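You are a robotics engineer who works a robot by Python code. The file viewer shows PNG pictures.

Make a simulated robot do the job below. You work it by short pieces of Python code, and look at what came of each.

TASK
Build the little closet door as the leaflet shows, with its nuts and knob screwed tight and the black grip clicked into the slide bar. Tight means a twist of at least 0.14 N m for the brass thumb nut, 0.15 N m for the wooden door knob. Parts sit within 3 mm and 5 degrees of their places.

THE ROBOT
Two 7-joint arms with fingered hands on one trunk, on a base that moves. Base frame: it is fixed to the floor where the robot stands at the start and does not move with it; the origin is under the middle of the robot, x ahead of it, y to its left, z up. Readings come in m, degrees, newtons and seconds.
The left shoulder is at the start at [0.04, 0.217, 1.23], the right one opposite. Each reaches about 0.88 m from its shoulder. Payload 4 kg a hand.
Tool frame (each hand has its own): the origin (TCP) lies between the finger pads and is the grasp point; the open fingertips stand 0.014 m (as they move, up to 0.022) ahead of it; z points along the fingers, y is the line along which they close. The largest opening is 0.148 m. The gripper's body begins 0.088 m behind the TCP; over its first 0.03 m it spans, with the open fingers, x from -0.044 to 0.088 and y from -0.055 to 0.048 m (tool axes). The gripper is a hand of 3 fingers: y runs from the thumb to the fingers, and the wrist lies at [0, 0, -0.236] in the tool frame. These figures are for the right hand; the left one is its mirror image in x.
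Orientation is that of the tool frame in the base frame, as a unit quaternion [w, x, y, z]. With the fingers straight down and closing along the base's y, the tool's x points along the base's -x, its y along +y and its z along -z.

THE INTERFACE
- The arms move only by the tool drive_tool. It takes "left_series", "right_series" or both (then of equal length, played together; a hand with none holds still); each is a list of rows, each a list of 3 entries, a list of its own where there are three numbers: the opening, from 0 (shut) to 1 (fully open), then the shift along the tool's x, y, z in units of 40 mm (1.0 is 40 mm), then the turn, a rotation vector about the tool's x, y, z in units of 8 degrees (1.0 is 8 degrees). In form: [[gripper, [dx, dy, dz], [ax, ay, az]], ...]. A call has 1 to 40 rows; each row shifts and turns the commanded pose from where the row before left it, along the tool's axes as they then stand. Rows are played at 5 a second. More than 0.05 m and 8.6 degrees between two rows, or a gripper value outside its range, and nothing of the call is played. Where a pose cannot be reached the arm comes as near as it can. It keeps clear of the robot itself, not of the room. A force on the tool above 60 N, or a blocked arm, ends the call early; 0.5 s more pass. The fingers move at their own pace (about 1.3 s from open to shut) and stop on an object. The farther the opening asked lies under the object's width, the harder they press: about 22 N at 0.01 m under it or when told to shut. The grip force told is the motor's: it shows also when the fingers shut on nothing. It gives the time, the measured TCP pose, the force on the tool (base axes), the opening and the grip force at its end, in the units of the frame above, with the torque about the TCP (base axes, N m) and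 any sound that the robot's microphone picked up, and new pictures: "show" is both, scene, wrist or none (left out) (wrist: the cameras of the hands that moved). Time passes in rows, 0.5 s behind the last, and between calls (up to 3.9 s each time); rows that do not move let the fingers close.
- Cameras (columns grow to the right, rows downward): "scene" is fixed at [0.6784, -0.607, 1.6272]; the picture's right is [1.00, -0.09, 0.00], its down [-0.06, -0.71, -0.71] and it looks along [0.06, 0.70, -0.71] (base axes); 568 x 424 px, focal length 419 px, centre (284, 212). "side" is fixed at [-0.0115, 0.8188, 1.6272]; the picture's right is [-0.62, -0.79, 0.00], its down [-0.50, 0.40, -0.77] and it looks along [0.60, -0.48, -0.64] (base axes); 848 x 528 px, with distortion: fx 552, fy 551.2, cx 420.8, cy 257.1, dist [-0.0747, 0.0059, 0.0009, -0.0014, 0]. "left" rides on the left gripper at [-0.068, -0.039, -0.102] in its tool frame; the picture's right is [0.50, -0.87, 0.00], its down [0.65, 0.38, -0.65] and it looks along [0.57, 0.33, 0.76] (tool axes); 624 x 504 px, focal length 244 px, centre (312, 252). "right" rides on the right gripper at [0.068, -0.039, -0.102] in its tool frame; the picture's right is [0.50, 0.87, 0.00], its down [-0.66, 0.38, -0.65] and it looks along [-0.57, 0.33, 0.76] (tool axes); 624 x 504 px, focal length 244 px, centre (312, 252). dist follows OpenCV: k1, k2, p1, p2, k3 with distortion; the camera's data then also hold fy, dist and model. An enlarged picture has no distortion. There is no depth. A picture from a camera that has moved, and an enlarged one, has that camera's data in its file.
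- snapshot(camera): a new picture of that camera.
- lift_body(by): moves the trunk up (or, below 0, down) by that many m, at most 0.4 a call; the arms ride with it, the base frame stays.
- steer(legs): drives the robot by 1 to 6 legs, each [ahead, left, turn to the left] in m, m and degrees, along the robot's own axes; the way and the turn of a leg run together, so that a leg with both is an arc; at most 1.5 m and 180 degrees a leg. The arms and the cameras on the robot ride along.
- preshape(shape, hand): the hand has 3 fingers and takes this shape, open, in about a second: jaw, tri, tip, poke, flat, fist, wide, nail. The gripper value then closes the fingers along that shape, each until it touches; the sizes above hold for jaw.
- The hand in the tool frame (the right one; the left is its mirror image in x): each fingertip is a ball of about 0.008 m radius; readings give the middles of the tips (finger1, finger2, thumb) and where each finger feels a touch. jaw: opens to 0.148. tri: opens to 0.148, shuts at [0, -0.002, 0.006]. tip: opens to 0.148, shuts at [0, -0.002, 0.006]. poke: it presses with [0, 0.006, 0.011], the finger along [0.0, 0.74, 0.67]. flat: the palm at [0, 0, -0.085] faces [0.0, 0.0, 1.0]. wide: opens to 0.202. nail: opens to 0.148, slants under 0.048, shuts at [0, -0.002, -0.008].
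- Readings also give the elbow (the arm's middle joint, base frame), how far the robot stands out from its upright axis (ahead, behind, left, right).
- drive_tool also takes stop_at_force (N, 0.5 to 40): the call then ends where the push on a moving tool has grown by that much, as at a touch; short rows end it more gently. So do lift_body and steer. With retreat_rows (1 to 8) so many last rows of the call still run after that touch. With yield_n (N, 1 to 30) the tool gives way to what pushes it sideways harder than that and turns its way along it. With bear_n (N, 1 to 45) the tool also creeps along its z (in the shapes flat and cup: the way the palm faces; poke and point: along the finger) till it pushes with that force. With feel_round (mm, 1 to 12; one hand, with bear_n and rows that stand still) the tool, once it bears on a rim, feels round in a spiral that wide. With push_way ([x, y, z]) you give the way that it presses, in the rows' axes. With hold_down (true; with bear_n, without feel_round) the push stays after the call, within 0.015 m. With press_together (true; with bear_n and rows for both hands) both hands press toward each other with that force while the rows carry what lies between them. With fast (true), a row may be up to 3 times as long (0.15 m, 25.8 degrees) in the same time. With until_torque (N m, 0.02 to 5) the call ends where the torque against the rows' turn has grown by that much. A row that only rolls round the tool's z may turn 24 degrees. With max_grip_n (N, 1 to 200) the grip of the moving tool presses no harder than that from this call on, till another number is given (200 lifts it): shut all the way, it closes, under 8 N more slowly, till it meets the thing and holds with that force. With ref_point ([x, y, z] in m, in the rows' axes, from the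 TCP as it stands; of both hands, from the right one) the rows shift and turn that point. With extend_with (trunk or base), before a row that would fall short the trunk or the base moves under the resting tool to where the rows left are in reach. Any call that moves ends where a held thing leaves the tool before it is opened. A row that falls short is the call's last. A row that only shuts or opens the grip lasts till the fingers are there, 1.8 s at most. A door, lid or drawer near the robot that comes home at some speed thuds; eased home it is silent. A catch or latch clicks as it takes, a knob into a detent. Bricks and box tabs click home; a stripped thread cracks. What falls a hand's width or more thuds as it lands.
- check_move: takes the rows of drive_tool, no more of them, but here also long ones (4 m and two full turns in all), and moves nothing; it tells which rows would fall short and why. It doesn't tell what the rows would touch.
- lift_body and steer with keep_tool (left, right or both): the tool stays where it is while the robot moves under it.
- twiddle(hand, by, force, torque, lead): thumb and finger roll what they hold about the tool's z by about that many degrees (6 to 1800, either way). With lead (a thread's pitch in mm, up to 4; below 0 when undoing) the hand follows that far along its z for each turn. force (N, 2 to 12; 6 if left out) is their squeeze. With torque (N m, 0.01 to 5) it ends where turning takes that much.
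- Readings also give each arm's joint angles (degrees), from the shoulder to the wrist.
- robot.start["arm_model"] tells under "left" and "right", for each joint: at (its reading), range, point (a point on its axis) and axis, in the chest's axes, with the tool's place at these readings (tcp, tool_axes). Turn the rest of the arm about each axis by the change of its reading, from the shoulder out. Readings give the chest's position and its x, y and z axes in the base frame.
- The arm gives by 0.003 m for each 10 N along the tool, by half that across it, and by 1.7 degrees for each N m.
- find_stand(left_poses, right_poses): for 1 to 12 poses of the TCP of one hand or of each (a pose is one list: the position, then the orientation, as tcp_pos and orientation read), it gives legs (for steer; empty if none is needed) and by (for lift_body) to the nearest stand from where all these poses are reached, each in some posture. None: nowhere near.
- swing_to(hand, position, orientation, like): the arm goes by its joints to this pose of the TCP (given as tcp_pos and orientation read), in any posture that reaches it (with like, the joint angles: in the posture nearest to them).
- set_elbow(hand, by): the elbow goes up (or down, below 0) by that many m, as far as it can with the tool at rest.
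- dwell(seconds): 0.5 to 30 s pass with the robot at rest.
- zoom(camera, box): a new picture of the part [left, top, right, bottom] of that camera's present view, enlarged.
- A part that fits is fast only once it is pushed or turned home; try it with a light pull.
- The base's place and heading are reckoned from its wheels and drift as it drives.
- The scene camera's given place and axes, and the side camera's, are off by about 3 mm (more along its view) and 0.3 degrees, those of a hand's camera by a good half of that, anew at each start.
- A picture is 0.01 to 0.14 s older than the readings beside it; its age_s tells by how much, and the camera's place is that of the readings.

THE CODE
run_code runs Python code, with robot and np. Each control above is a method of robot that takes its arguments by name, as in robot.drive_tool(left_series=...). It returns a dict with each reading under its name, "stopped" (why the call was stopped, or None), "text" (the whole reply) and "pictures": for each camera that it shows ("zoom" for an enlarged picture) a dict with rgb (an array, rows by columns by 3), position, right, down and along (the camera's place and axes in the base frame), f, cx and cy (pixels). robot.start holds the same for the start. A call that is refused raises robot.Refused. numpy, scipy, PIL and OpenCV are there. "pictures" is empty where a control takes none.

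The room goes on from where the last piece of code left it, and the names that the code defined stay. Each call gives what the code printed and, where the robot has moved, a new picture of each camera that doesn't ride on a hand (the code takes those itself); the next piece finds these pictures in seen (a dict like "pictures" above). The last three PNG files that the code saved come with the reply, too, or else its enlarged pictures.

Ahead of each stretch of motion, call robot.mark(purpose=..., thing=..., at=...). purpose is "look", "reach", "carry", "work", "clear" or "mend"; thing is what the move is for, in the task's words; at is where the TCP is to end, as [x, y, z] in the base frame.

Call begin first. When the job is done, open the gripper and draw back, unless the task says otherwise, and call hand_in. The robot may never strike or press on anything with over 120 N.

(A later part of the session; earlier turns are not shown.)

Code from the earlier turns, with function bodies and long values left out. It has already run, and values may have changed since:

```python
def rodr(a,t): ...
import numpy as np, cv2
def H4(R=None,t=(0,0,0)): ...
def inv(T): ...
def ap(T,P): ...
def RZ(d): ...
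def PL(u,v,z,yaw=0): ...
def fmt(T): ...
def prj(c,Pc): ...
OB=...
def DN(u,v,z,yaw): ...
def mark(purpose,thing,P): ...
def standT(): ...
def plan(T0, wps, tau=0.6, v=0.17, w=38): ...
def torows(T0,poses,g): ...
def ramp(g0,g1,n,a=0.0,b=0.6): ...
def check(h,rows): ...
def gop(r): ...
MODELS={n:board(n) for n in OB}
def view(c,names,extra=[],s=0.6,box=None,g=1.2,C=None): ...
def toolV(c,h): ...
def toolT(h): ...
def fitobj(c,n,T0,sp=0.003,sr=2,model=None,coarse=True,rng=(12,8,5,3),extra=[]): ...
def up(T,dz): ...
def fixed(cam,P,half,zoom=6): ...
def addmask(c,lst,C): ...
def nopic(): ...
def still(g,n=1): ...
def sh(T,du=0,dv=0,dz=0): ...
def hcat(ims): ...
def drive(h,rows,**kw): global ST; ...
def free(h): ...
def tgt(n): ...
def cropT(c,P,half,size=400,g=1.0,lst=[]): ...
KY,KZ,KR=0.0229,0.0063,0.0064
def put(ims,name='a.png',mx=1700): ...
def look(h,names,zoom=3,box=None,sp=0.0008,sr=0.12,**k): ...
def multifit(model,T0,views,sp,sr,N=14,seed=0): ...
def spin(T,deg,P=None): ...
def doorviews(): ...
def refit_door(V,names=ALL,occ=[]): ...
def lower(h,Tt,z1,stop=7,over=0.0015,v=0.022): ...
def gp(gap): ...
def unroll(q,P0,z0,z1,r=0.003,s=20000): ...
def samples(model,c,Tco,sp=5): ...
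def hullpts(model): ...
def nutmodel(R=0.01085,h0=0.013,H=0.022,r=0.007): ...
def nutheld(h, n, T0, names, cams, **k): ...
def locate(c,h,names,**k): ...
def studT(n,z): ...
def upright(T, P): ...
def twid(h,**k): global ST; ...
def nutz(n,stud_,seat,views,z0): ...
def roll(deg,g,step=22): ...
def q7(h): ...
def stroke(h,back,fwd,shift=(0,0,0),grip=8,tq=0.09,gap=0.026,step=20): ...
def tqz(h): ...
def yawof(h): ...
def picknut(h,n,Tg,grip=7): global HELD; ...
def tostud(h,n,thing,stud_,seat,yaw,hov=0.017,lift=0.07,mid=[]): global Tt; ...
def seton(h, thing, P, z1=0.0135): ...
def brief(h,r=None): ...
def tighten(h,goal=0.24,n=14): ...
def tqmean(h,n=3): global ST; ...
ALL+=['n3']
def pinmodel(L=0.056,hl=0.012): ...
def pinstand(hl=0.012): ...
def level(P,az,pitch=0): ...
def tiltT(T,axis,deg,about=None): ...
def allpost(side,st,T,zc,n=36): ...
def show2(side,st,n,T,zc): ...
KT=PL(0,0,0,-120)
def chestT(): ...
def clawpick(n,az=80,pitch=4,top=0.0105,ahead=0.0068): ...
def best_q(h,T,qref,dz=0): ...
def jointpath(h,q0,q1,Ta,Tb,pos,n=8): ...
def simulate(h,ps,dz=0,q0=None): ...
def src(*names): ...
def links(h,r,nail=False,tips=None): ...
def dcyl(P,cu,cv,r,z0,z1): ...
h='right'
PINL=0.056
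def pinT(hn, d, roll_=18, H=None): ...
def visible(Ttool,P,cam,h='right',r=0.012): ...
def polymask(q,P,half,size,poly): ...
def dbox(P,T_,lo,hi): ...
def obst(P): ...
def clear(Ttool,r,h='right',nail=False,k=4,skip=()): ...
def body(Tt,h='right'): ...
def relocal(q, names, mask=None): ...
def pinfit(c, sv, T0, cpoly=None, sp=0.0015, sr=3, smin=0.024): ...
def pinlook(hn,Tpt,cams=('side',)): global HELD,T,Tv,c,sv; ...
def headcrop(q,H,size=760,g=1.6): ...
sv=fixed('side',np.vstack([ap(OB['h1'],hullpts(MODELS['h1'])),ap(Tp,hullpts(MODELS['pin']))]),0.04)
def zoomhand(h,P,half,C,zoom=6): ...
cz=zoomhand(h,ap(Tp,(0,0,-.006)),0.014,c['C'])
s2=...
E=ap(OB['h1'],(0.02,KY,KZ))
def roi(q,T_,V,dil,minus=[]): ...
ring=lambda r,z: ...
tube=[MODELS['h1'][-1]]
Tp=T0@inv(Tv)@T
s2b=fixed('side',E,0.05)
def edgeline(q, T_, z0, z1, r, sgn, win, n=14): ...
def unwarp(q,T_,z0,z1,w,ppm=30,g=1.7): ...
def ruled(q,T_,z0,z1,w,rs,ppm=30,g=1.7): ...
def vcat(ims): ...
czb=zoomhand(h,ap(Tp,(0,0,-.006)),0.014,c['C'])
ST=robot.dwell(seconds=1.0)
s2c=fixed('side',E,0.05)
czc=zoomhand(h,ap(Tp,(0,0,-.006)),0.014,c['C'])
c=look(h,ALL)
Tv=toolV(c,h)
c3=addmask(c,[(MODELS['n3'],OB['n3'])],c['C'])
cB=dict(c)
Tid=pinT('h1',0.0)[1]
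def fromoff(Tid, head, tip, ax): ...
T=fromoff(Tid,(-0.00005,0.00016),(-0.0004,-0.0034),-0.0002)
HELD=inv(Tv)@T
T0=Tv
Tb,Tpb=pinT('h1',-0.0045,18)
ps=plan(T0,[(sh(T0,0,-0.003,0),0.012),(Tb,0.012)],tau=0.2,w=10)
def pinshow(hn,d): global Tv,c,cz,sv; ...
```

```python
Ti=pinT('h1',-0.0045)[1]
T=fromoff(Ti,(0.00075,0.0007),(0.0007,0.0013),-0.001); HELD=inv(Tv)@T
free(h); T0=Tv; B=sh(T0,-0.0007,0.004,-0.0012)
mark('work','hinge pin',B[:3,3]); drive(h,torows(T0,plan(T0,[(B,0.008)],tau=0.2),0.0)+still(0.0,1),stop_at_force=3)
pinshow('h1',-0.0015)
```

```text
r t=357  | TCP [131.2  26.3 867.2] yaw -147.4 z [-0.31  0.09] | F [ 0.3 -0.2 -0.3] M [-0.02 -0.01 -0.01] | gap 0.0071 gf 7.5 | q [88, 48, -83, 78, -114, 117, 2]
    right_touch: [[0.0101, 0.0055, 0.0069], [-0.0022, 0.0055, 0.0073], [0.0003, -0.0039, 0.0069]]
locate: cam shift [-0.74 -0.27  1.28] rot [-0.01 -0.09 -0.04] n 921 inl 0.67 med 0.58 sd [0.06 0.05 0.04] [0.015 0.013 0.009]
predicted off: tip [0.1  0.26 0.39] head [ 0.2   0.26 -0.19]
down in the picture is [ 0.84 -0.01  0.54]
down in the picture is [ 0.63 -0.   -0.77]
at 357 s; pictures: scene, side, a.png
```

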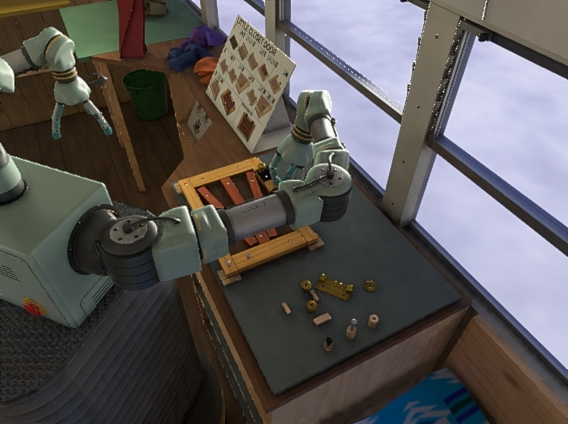

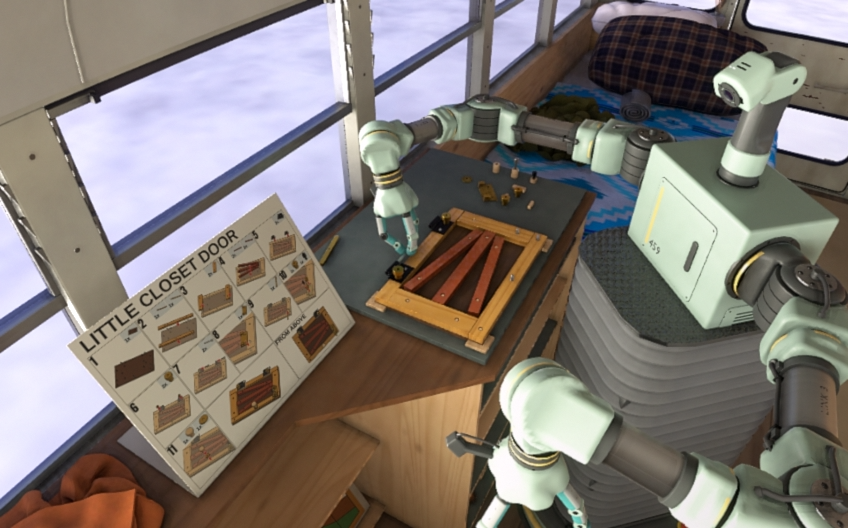

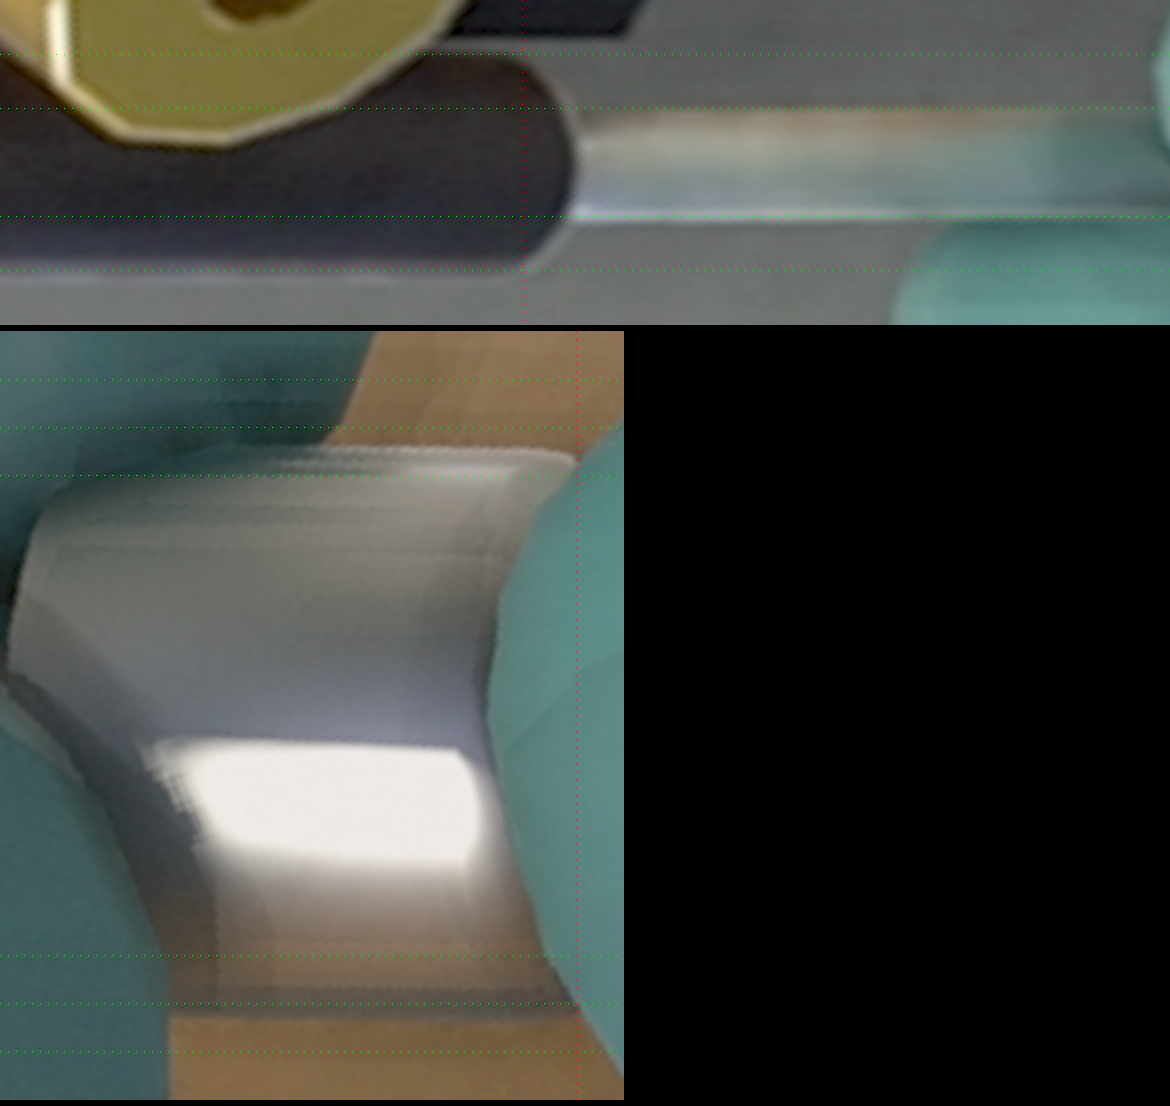

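```python
free(h); T0=Tv; dirv=-OB['h1'][:3,0]
C1_=PL(*(dirv*0.007))@sh(T0,-0.0001,0,-0.0001); C2_=PL(*(dirv*0.0272))@sh(T0,-0.0002,0,0.0001)
mark('work','hinge pin',C2_[:3,3]); drive(h,torows(T0,plan(T0,[(C1_,0.007),(C2_,0.018)],tau=0.2),0.0),stop_at_force=4)
c=look(h,ALL); d=(toolV(c,h)[:3,3]-T0[:3,3])@dirv-0.0012; print('depth',d)
pinshow('h1',d)
```

```text
r t=360  | TCP [131.9  53.3 865.8] yaw -147.4 z [-0.31  0.09] | F [ 0.5 -0.  -0.2] M [-0.02 -0.01 -0.01] | gap 0.0072 gf 7.4 | q [88, 43, -83, 73, -114, 117, 2]
    right_touch: [[0.0101, 0.0062, 0.0073], [-0.0034, 0.0057, 0.0067], [0.0017, -0.0033, 0.0069]]
locate: cam shift [ 0.08 -1.51 -0.01] rot [-0.04 -0.16 -0.02] n 767 inl 0.65 med 0.7 sd [0.07 0.06 0.05] [0.019 0.017 0.009]
depth 0.02581020933162079
locate: cam shift [ 0.08 -1.5  -0.02] rot [-0.04 -0.16 -0.02] n 772 inl 0.66 med 0.67 sd [0.07 0.06 0.05] [0.019 0.017 0.009]
predicted off: tip [ 0.08 -0.02 -0.21] head [ 0.13 -0.02 -0.86]
down in the picture is [ 0.84 -0.01  0.54]
down in the picture is [ 0.63 -0.   -0.78]
at 360 s; pictures: scene, side, a.png
```

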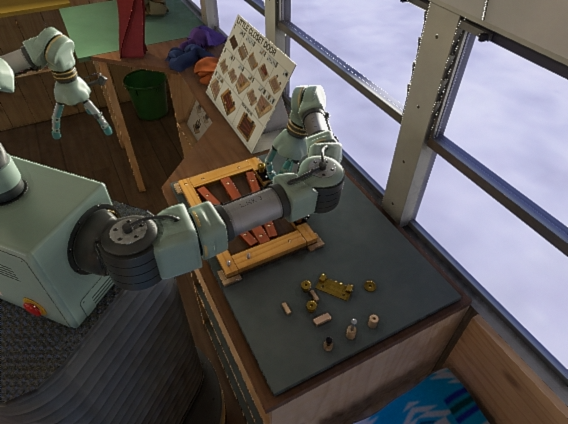

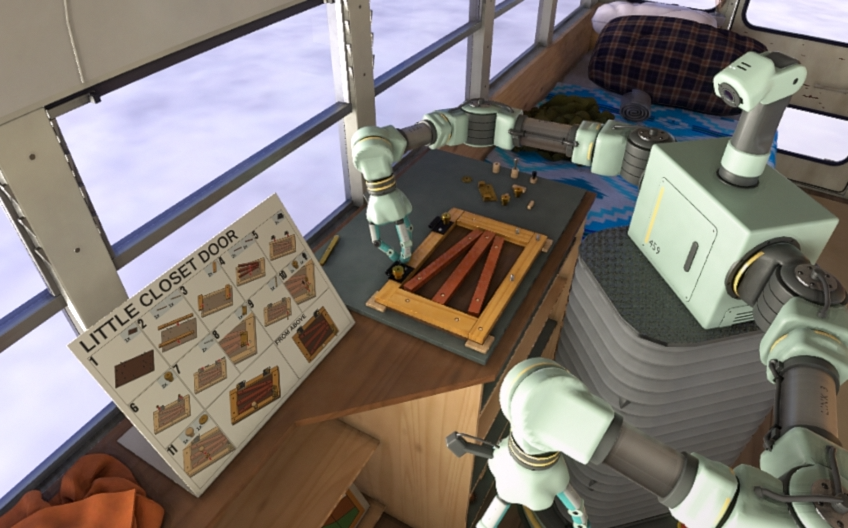

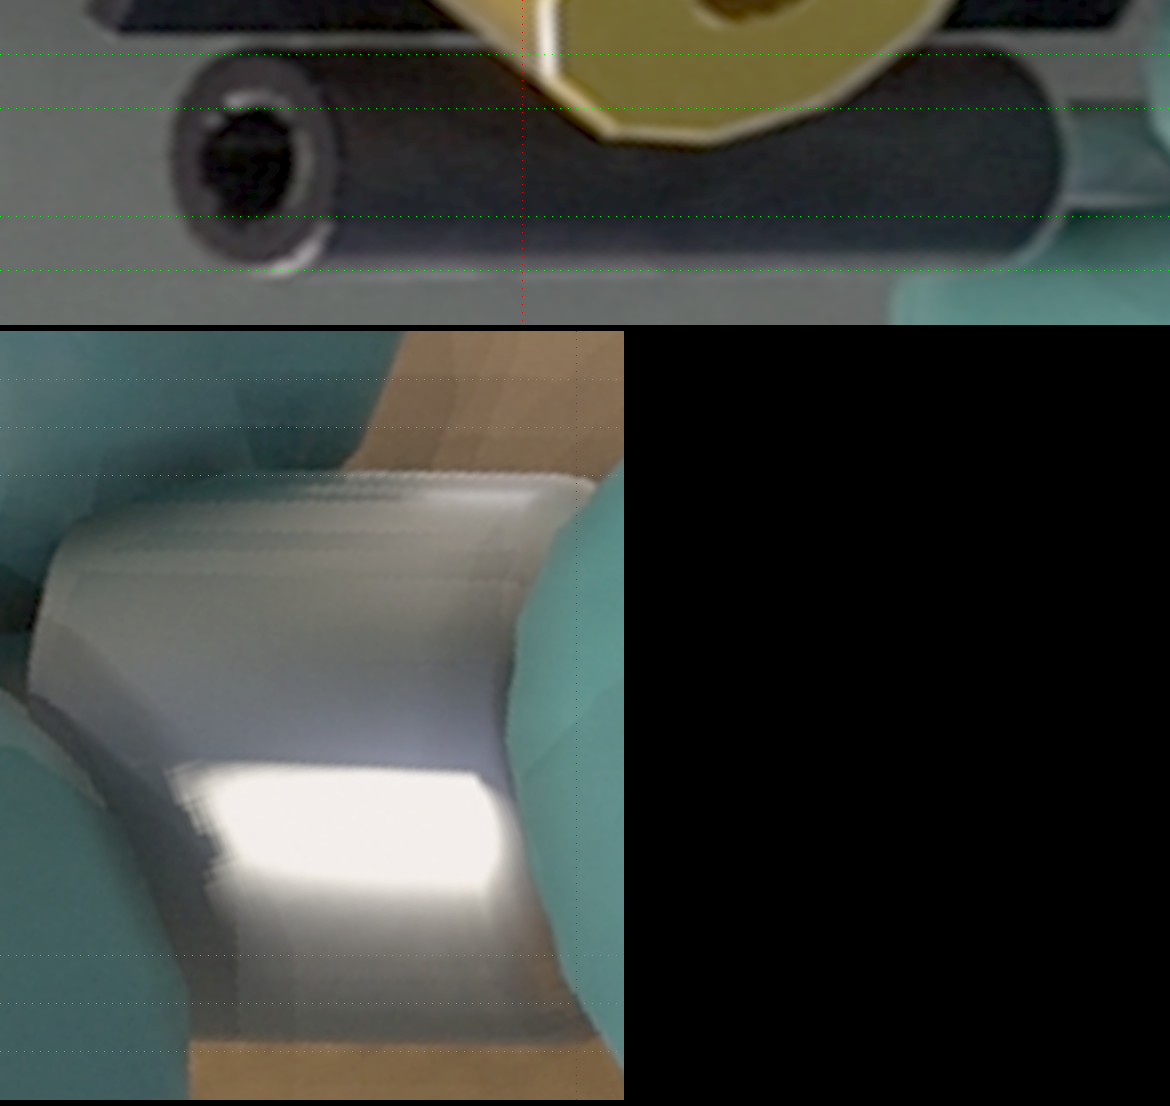

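```python
_obst0=obst
def obst(P):
    o=_obst0(P); o['dowels']=np.min([dcyl(P,*ap(OB[n],(x_,0,0))[:2],.003,.85,.8595) for n,x_ in (('h1',0.015),('h2',-0.015))],axis=0); return o
T0=Tv; Hd=(Tv@HELD)[:3,3]
for r in (0.018,0.02,0.022):
  for dz in (0.0015,0.003):
    f1=ap(T0,np.array([0.866*r,0.5*r,0.0057])); vend=ap(OB['h1'],(0.02+0.012,KY,KZ))[1]-0.006
    Te=sh(T0,0,vend-f1[1],dz); print(r,dz,'travel %.4f'%(vend-f1[1]),'f1 vs axis',np.round((f1+[0,0,dz]-Hd)[[0,2]]*1000,1),[clear(sh(T0,0,(vend-f1[1])*s,dz),r,k=3) for s in (0.6,1)])
nopic()
```

```text
0.018 0.0015 travel 0.0206 f1 vs axis [1.7 2.3] [[('h1tube', 1.5), ('h1', 3.9), ('dowels', 3.9)], [('h1tube', 1.5), ('dowels', 3.4), ('h1', 3.9)]]
0.018 0.003 travel 0.0206 f1 vs axis [1.7 3.8] [[('h1tube', 2.0), ('dowels', 5.0), ('h1', 5.4)], [('h1tube', 1.9), ('dowels', 4.6), ('h1', 5.4)]]
0.02 0.0015 travel 0.0226 f1 vs axis [1.8 2.1] [[('dowels', 3.0), ('h1tube', 3.2), ('h1', 4.5)], [('n3', 3.2), ('h1tube', 3.3), ('dowels', 3.8)]]
0.02 0.003 travel 0.0226 f1 vs axis [1.8 3.6] [[('h1tube', 3.6), ('dowels', 4.3), ('h1', 6.0)], [('h1tube', 3.5), ('n3', 3.7), ('dowels', 5.1)]]
0.022 0.0015 travel 0.0246 f1 vs axis [1.8 1.9] [[('dowels', 2.7), ('h1tube', 5.0), ('h1', 5.2)], [('n3', 0.5), ('dowels', 4.9), ('h1tube', 5.0)]]
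0.022 0.003 travel 0.0246 f1 vs axis [1.8 3.4] [[('dowels', 4.1), ('h1tube', 5.2), ('stB', 6.5)], [('n3', 0.8), ('h1tube', 5.1), ('h1', 5.6)]]
at 360 s; pictures: z.png
```

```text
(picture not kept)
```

```python
r=0.019; g=gop(r); free(h); T0=Tv
A=sh(T0,-0.0005,0,0.002); B=PL(*(dirv*0.0245))@A
rows=still(g,1)+torows(T0,plan(T0,[(A,0.01),(PL(*(dirv*0.016))@A,0.018),(B,0.009)],tau=0.2),g)
mark('work','hinge pin',B[:3,3]); drive(h,rows,stop_at_force=8,max_grip_n=200); print(ST[h+'_fingertips'])
c=look(h,ALL); Tv=toolV(c,h); print('went',np.round((Tv[:3,3]-T0[:3,3])*1000,1))
Thome=pinT('h1',PINL-0.012)[1]
sv=fixed('side',ap(OB['h1'],(0.0,KY,KZ)),0.06); sv['C']=s2['C']; cz=zoomhand(h,ap(Thome,(0,0,-.012)),0.025,c['C'])
put(vcat([ruled(sv,Thome,-0.065,0.01,0.012,(0.003,0.006),16),cropT(cz,ap(Thome,(0,0,-.010)),0.02,700,1.8,[(MODELS['pin'],Thome),(tube,OB['h1'])])]))
```

```text
r t=363  | TCP [131.7  76.7 869.7] yaw -147.4 z [-0.31  0.09] | F [ 0.1 -2.2  0.2] M [-0.03  0.   -0.01] | gap 0.0219 gf 0.0 | q [88, 40, -84, 69, -114, 117, 1]
    right_touch: [[0.0115, 0.0066, 0.0074], -, -]
[[0.0174, 0.0107, 0.0062], [-0.016, 0.0097, 0.0057], [0.0008, -0.0189, 0.0062]]
locate: cam shift [-1.24 -0.37 -0.51] rot [ 0.08 -0.15 -0.02] n 704 inl 0.66 med 0.62 sd [0.12 0.07 0.1 ] [0.02  0.033 0.011]
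went [-0.1 23.9  2.2]
down in the picture is [ 0.84 -0.01  0.54]
at 363 s; pictures: scene, side, a.png
```

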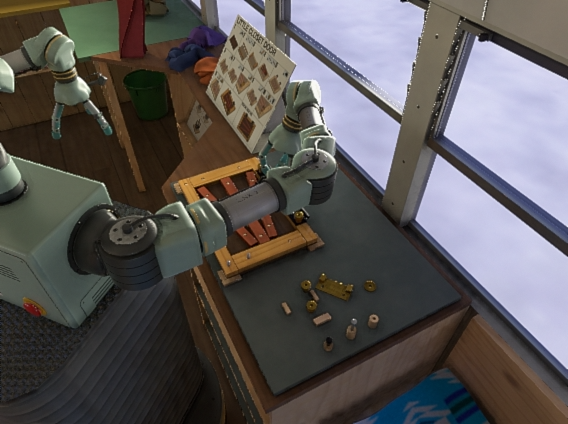

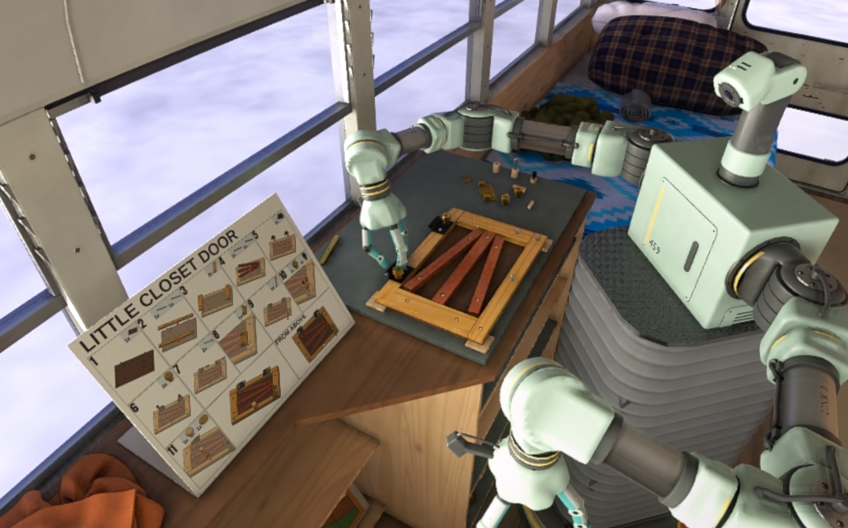

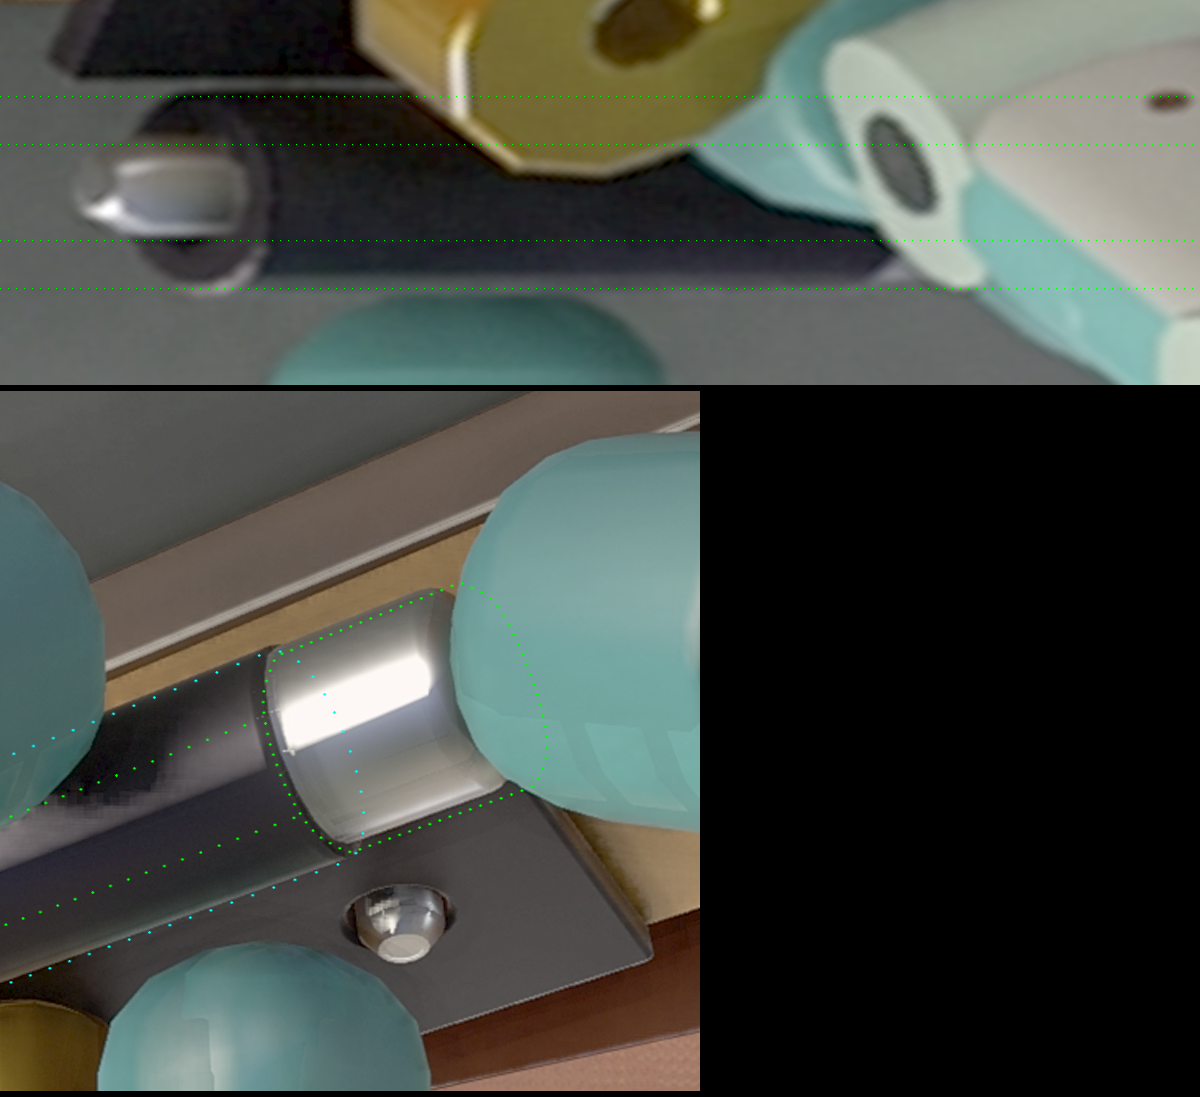

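```python
free(h); T0=Tv; B=PL(*(dirv*0.004))@T0
mark('work','hinge pin',B[:3,3]); drive(h,torows(T0,plan(T0,[(B,0.006)],tau=0.2),g),stop_at_force=7); print(ST[h+'_fingertips'])
c=look(h,ALL); Tv=toolV(c,h); print('went',np.round((Tv[:3,3]-T0[:3,3])*1000,1))
sv=fixed('side',ap(OB['h1'],(0.0,KY,KZ)),0.06); sv['C']=s2['C']; cz=zoomhand(h,ap(Thome,(0,0,-.012)),0.025,c['C'])
put(vcat([ruled(sv,Thome,-0.065,0.01,0.012,(0.003,0.006),16),cropT(cz,ap(Thome,(0,0,-.010)),0.02,700,1.8,[(MODELS['pin'],Thome),(tube,OB['h1'])])]))
```

```text
r t=365  | TCP [130.1  80.2 868.7] yaw -147.5 z [-0.31  0.08] | F [-0.  -6.3  1.4] M [-0.06  0.01  0.02] | gap 0.0224 gf 0.1 | q [89, 39, -84, 68, -114, 117, 1]
    right_touch: [[0.0152, 0.0075, 0.007], [-0.0303, 0.0125, 0.0028], -]
[[0.0197, 0.0114, 0.0071], [-0.016, 0.0097, 0.0057], [0.0008, -0.0189, 0.0062]]
locate: cam shift [-0.54 -1.12  0.62] rot [-0.01 -0.14  0.06] n 690 inl 0.66 med 0.61 sd [0.12 0.07 0.13] [0.021 0.035 0.011]
went [-0.5  2.7  0.1]
down in the picture is [ 0.84 -0.01  0.54]
at 365 s; pictures: scene, side, a.png
```

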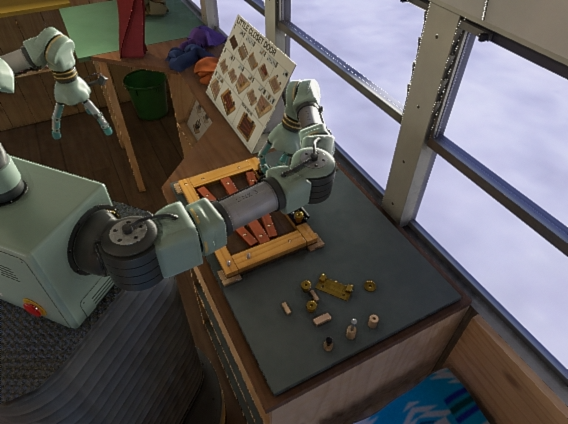

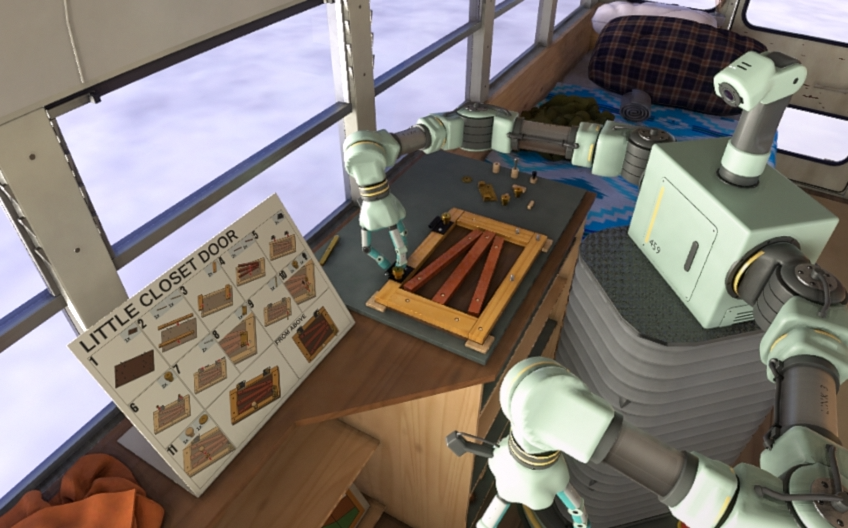

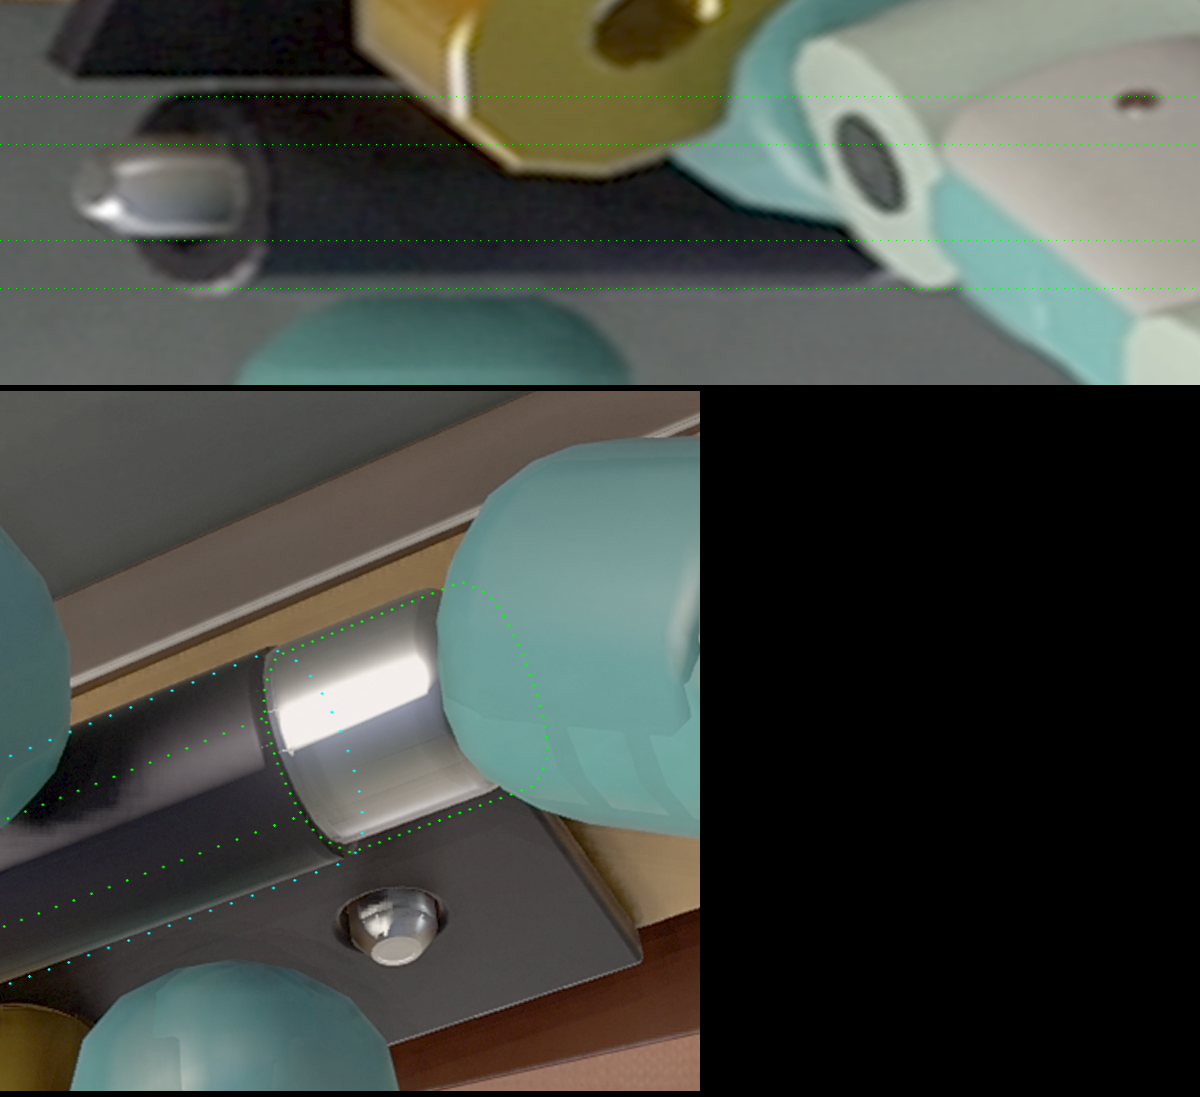

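```python
PINL=0.057; PINH=0.0107; MODELS['pin']=pinmodel(PINL,PINH)
OB['p1']=pinT('h1',PINL-PINH)[1]; MODELS['p1']=pinmodel(PINL,PINH)
def pushT(hn,d,yaw,lean,roll_,r,dz=0.002,pen=0.0065):
    Tp_=pinT(hn,d)[1]; K=DN(0,0,0,90)
    R=rodr(np.array([0,1.,0]),np.radians(roll_))@rodr(np.array([1.,0,0]),np.radians(lean))@RZ(-yaw)@(K@KT)[:3,:3]
    f1=np.array([0.866*r,0.5*r,0.0057]); return H4(R,Tp_[:3,3]+Tp_[:3,2]*pen+[0,0,dz]-R@f1),Tp_
def clearpin(Tt_,r,Tp_):
    L_=links('right',r)[24:]; Q=ap(inv(Tp_)@Tt_,L_[:,:3]); return round(float((np.minimum(dcyl(Q,0,0,.006,-PINH,0),dcyl(Q,0,0,.003,-PINL,0))-L_[:,3]).min()*1000),1)
for yaw,lean,ro in ((0,5,18),(30,25,18),(30,30,10),(25,25,18),(35,30,18),(35,35,10),(40,30,10)):
    o=[]
    for d in (0.02,0.03,0.04,0.0475):
        Tq,Tp_=pushT('h2',d,yaw,lean,ro,0.019); o.append((clear(Tq,0.019,k=1)[0],clearpin(Tq,0.019,Tp_)))
    print(yaw,lean,ro,o,'z',np.round(Tq[:3,2],2))
    show2('right',standT(),'',Tq,1.079)
nopic()
```

```text
0 5 18 [(('n4', -1.1), 5.5), (('n4', -9.2), 5.5), (('n4', -11.9), 5.5), (('n4', -8.4), 5.5)] z [-0.31  0.09 -0.95]
 1.079 [(49, [93, 68, -92, 91, -108, 115, -2], 1.09), (37, [77, 67, -70, 91, -121, 126, -6], 1.05)]
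30 25 18 [(('stB', 3.1), 4.8), (('h2tube', 2.1), 4.8), (('h2tube', 1.4), 4.8), (('h2tube', 1.4), 4.8)] z [-0.28  0.42 -0.86]
 1.079 [(51, [59, 76, -53, 93, -101, 104, 28], 1.04), (51, [86, 78, -86, 93, -91, 94, 29], 1.07)]
30 30 10 [(('stB', 3.1), 7.4), (('stB', 3.2), 7.4), (('stB', 3.2), 7.4), (('h2', 3.0), 7.4)] z [-0.15  0.5  -0.85]
 1.079 [(42, [41, 80, -35, 101, -100, 93, 33], 1.04), (42, [29, 74, -15, 101, -111, 104, 30], 1.0)]
25 25 18 [(('stB', 3.1), 5.1), (('h2tube', 2.4), 5.1), (('h2tube', 1.7), 5.1), (('h2tube', 1.7), 5.1)] z [-0.28  0.42 -0.86]
 1.079 [(50, [59, 76, -53, 93, -101, 104, 23], 1.04), (50, [86, 78, -86, 93, -91, 94, 24], 1.07)]
35 30 18 [(('stB', 3.1), 7.4), (('stB', 3.2), 7.4), (('stB', 3.2), 7.4), (('h2', 3.0), 7.4)] z [-0.27  0.5  -0.82]
 1.079 [(50, [50, 78, -44, 93, -97, 99, 33], 1.03), (50, [37, 72, -23, 93, -108, 109, 31], 1.0)]
35 35 10 [(('stB', 3.1), 9.8), (('stB', 3.2), 9.8), (('stB', 3.2), 9.8), (('h2', 3.0), 9.8)] z [-0.14  0.57 -0.81]
 1.079 [(42, [26, 81, -21, 101, -95, 87, 36], 1.03), (42, [19, 74, -6, 101, -105, 98, 35], 0.99)]
40 30 10 [(('stB', 3.1), 8.0), (('stB', 3.2), 8.0), (('stB', 3.2), 8.0), (('h2', 3.0), 8.0)] z [-0.15  0.5  -0.85]
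 1.079 [(43, [41, 80, -35, 101, -100, 93, 42], 1.03), (43, [29, 74, -15, 101, -111, 104, 39], 1.0)]
at 365 s; pictures: z.png
```

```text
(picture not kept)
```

```python
Tg=clawpick('pin2',top=0.009); L_=links('right',0.023)
for nm,Tq in (('grasp',Tg),('pre',up(Tg@PL(0,0,-0.03),0.008))):
    P=ap(Tq,L_[:,:3]); print(nm,'mat',(P[:,2]-L_[:,3]).min()-0.83,'grip',(dcyl(P,-.0002,-.4247,.012,.83,.862)-L_[:,3]).min(),'holder1',(dcyl(P,.1096,-.4256,.009,.83,.855)-L_[:,3]).min())
free(h); T0=Tv; A=sh(T0,0,-0.006,0.001); A2=sh(T0,0.006,-0.012,0.035); Tpre=up(Tg@PL(0,0,-0.034),0.01); Tp2=up(Tg@PL(0,0,-0.04),0.06)
q0=np.array(ST[h+'_joint angles']); q1=best_q(h,Tp2,np.array([70,108,-125,65,-14,120,65])); print(q0.round(),q1.round())
wp=jointpath(h,q0,q1,A2,Tp2,[A2[:3,3],(0.12,0.01,0.94),(0.06,-0.09,0.96),(0.035,-0.22,0.97),(0.04,-0.40,0.965),Tp2[:3,3]],n=10)
ps=plan(T0,[(A,0.03),(A2,0.08)]+wp+[(Tpre,0.08)],v=0.19,w=40); print(len(ps))
simulate(h,ps); rows=torows(T0,ps,ramp(g,gop(0.023),len(ps),0.2,0.5)); k=check(h,rows)
def sweep(ps,r,h='right',every=3):
    for i,p in enumerate(ps):
        if i%every==0 or i==len(ps)-1:
            S=np.vstack([body(p,h),np.c_[ap(p,links(h,r)[:,:3]),links(h,r)[:,3]]]); print(i,'zmin %.3f umax %.3f'%((S[:,2]-S[:,3]).min(),(S[:,0]+S[:,3]).max()),clear(p,r,h,k=1),np.round(p[:3,3],3))
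sweep(ps,0.02,every=2)
nopic()
```

```text
grasp mat 0.008682303417695159 grip 0.00551366949887052 holder1 0.01928101129154744
pre mat 0.018774997630018886 grip 0.024512487253326724 holder1 0.04085037293844569
[  89.   39.  -84.   68. -114.  117.    1.] [  66.  119. -121.   70.  -20.  123.   64.]
32
3 [  98   39  -99   67 -100  111    2] err 0.000 elbow [ 0.08 -0.2   1.12] wrist [0.21 0.05 1.12] tcp [0.13 0.07 0.89]
7 [ 103   49 -102   70  -92  122   12] err 0.000 elbow [ 0.08 -0.26  1.13] wrist [ 0.23 -0.03  1.14] tcp [ 0.11 -0.    0.94]
11 [ 97  67 -95  83 -81 124  39] err 0.000 elbow [ 0.05 -0.37  1.1 ] wrist [ 0.23 -0.16  1.11] tcp [ 0.07 -0.09  0.96]
15 [ 84  87 -84  90 -69 121  58] err 0.000 elbow [-0.01 -0.48  1.08] wrist [ 0.21 -0.31  1.07] tcp [ 0.04 -0.18  0.97]
19 [ 63 105 -82  88 -50 117  62] err 0.000 elbow [-0.09 -0.55  1.11] wrist [ 0.16 -0.47  1.03] tcp [ 0.04 -0.28  0.97]
23 [ 53 115 -99  79 -31 122  56] err 0.000 elbow [-0.14 -0.57  1.15] wrist [ 0.09 -0.61  1.  ] tcp [ 0.04 -0.39  0.96]
27 [  68  118 -123   70  -20  122   63] err 0.000 elbow [-0.18 -0.59  1.12] wrist [ 0.01 -0.7   0.95] tcp [ 0.05 -0.47  0.93]
31 [  93  123 -128   67  -33  116   78] err 0.000 elbow [-0.21 -0.6   1.05] wrist [ 0.01 -0.7   0.91] tcp [ 0.05 -0.47  0.89]
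check: every row is in reach
right fingertips at the last pose, as now bent (base frame): [[0.862, -0.22, 0.911], [0.878, -0.219, 0.88], [0.846, -0.227, 0.88]]
0 zmin 0.852 umax 0.263 [('n3', 0.7)] [0.131 0.078 0.869]
2 zmin 0.862 umax 0.265 [('h1tube', 7.2)] [0.132 0.073 0.88 ]
4 zmin 0.888 umax 0.274 [('h1tube', 27.7)] [0.133 0.057 0.907]
6 zmin 0.910 umax 0.290 [('stB', 59.1)] [0.121 0.02  0.931]
8 zmin 0.921 umax 0.297 [('stB', 68.6)] [ 0.1   -0.022  0.945]
10 zmin 0.929 umax 0.294 [('n4', 59.9)] [ 0.076 -0.064  0.955]
12 zmin 0.928 umax 0.288 [('n4', 53.8)] [ 0.058 -0.11   0.961]
14 zmin 0.924 umax 0.278 [('stB', 74.6)] [ 0.047 -0.157  0.965]
16 zmin 0.922 umax 0.261 [('mat', 91.8)] [ 0.04  -0.207  0.968]
18 zmin 0.920 umax 0.238 [('mat', 89.7)] [ 0.037 -0.257  0.969]
20 zmin 0.918 umax 0.208 [('mat', 88.3)] [ 0.037 -0.308  0.968]
22 zmin 0.918 umax 0.169 [('mat', 87.8)] [ 0.039 -0.36   0.965]
24 zmin 0.914 umax 0.122 [('mat', 84.1)] [ 0.042 -0.412  0.958]
26 zmin 0.900 umax 0.105 [('mat', 71.2)] [ 0.046 -0.457  0.941]
28 zmin 0.870 umax 0.102 [('mat', 44.8)] [ 0.047 -0.468  0.914]
30 zmin 0.849 umax 0.103 [('mat', 23.9)] [ 0.048 -0.466  0.893]
31 zmin 0.846 umax 0.103 [('mat', 21.2)] [ 0.048 -0.465  0.89 ]
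at 365 s; pictures: scene, side, z.png
```

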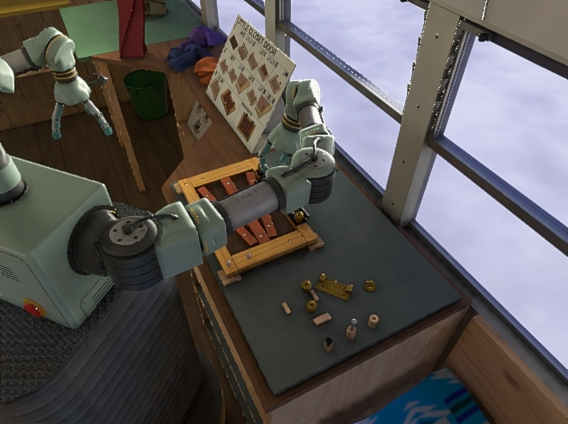

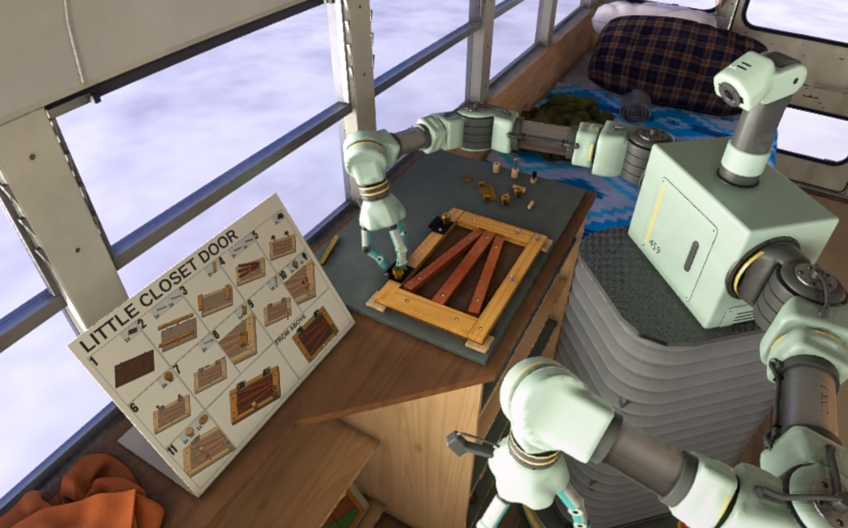

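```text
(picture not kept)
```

```python
mark('reach','hinge pin',Tg[:3,3]); drive(h,rows)
c=look(h,['pin2']+ALL); print('tool rel',fmt(inv(Tg)@toolV(c,h)))
Tf=fitobj(c,'pin2',OB['pin2'],(0.001,0.001,0.0005),(0.5,0.5,0.01),coarse=False)
sv=fixed('side',ap(OB['h1'],(0.0,KY,KZ)),0.06); sv['C']=s2['C']
cB=dict(c); cB.pop('mask')
put([cropT(cB,OB['pin2'][:3,3]-[0,0,.02],0.05,600,1.5,[(MODELS['pin'],OB['pin2'])]),cropT(sv,ap(OB['h1'],(0.005,KY,KZ)),0.045,600,1.8,[(MODELS['p1'],OB['p1'])])])
```

```text
r t=373  | TCP [  46.8 -462.3  887. ] yaw -8.3 z [0.18 0.98] | F [-0.5  0.3  0. ] M [ 0.02  0.   -0.01] | gap 0.0295 gf 0.0 | q [72, 114, -134, 68, -16, 124, 56]
locate: cam shift [ 1.37 -0.13  1.29] rot [ 0.15 -0.07  0.1 ] n 532 inl 0.54 med 0.9 sd [0.17 0.11 0.53] [0.033 0.046 0.045]
tool rel [10.01 4.64 -30.41]mm yaw 0.24 ry 0.49 rx -0.35
pin2 [55.34 -425.02 886.42]mm yaw -0.01 ry 0.94 rx -0.61 n 30 inl 0.8 med 0.59 sd [0.48 0.66 0.25] [0.49 0.49 0.01]
at 373 s; pictures: scene, side, a.png
```

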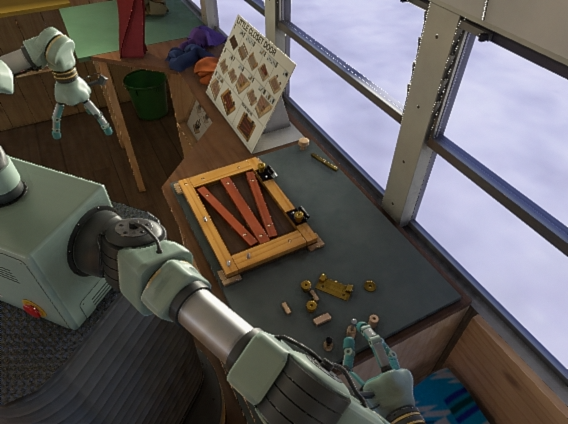

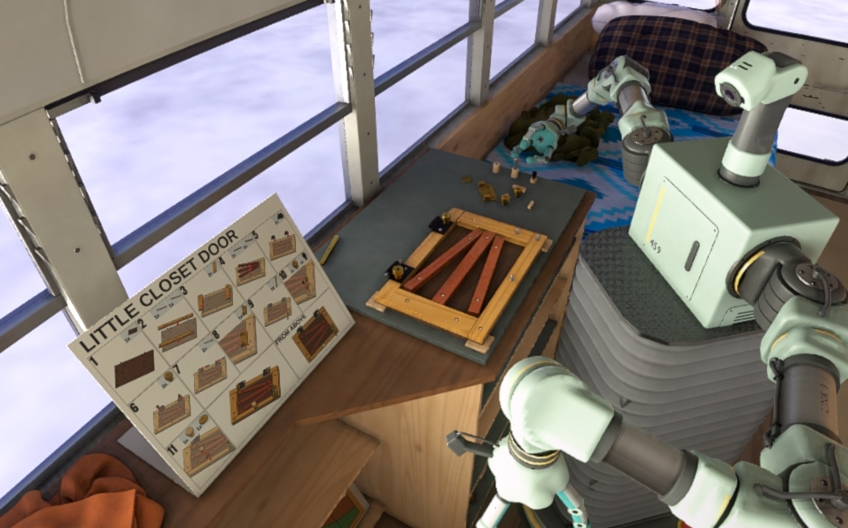

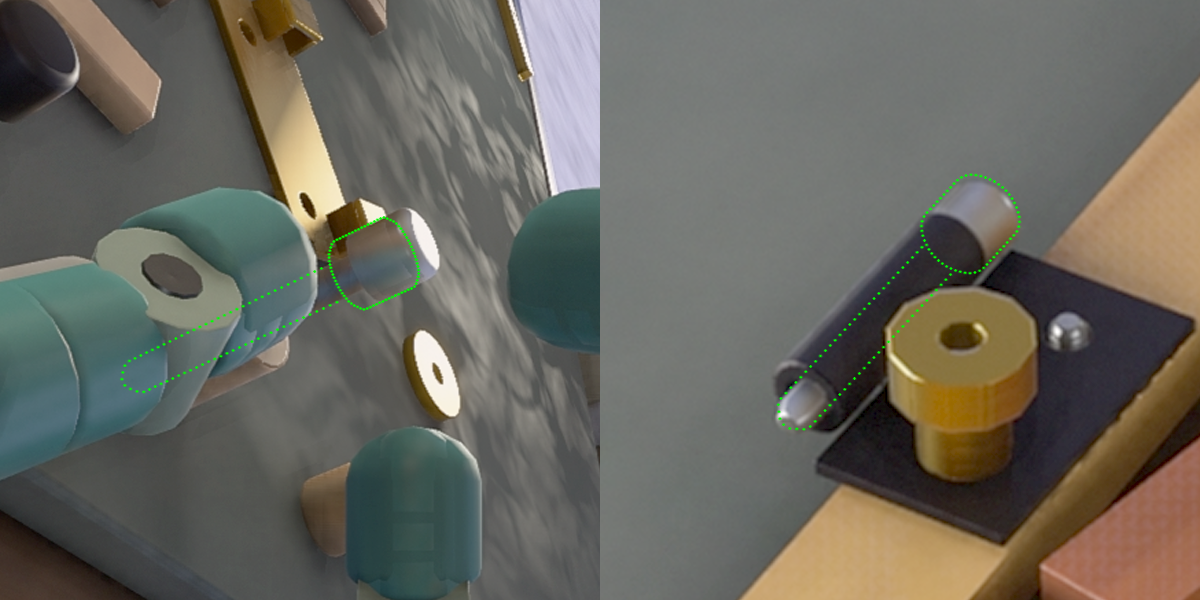

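```python
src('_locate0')
print('planned',fmt(inv(Tg)@Tpre),' readings',fmt(inv(Tg)@toolT(h)))
c=look(h,ALL,sp=0.002,sr=0.3); print('tool rel',fmt(inv(Tg)@toolV(c,h)))
cB=dict(c); cB.pop('mask')
put([view(cB,['pin2','n1','n2']+ALL,s=0.75,box=(200,0,1500,1000))])
```

```text
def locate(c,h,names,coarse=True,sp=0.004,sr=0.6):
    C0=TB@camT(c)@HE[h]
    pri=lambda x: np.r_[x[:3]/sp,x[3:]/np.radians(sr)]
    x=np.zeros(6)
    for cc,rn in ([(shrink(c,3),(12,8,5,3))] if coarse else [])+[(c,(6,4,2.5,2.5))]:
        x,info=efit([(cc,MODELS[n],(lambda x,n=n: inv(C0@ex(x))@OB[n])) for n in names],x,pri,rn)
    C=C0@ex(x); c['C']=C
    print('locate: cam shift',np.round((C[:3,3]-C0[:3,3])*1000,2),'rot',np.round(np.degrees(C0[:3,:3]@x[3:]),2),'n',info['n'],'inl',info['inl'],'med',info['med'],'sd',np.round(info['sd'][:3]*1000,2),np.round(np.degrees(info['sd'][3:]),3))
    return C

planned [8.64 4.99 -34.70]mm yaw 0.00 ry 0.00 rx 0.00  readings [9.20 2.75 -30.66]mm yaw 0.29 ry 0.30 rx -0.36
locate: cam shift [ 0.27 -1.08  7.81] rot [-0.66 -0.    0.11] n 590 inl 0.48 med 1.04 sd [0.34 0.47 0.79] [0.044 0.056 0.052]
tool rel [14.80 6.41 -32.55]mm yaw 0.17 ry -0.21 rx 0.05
at 373 s; pictures: a.png
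```

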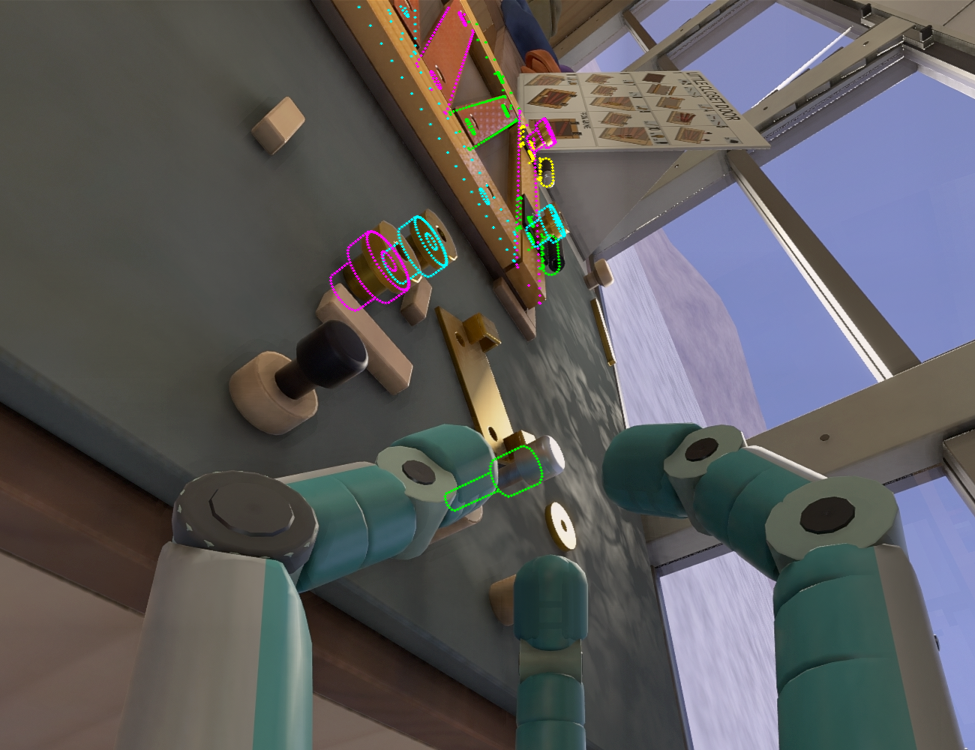

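```python
LM2=['n1','n2','pin2','n3','n4','h1','h2']
locate(c,h,LM2,sp=0.0015,sr=0.15); print('tool rel',fmt(inv(Tg)@toolV(c,h)))
cB=dict(c); cB.pop('mask')
put([view(cB,LM2+['r2'],s=1.2,box=(450,150,1100,800))])
```

```text
locate: cam shift [ 0.08 -1.83 -2.2 ] rot [ 0.23 -0.05  0.06] n 714 inl 0.61 med 0.7 sd [0.09 0.08 0.19] [0.017 0.036 0.04 ]
tool rel [7.43 2.07 -32.06]mm yaw 0.28 ry 0.54 rx -0.42
at 373 s; pictures: a.png
```

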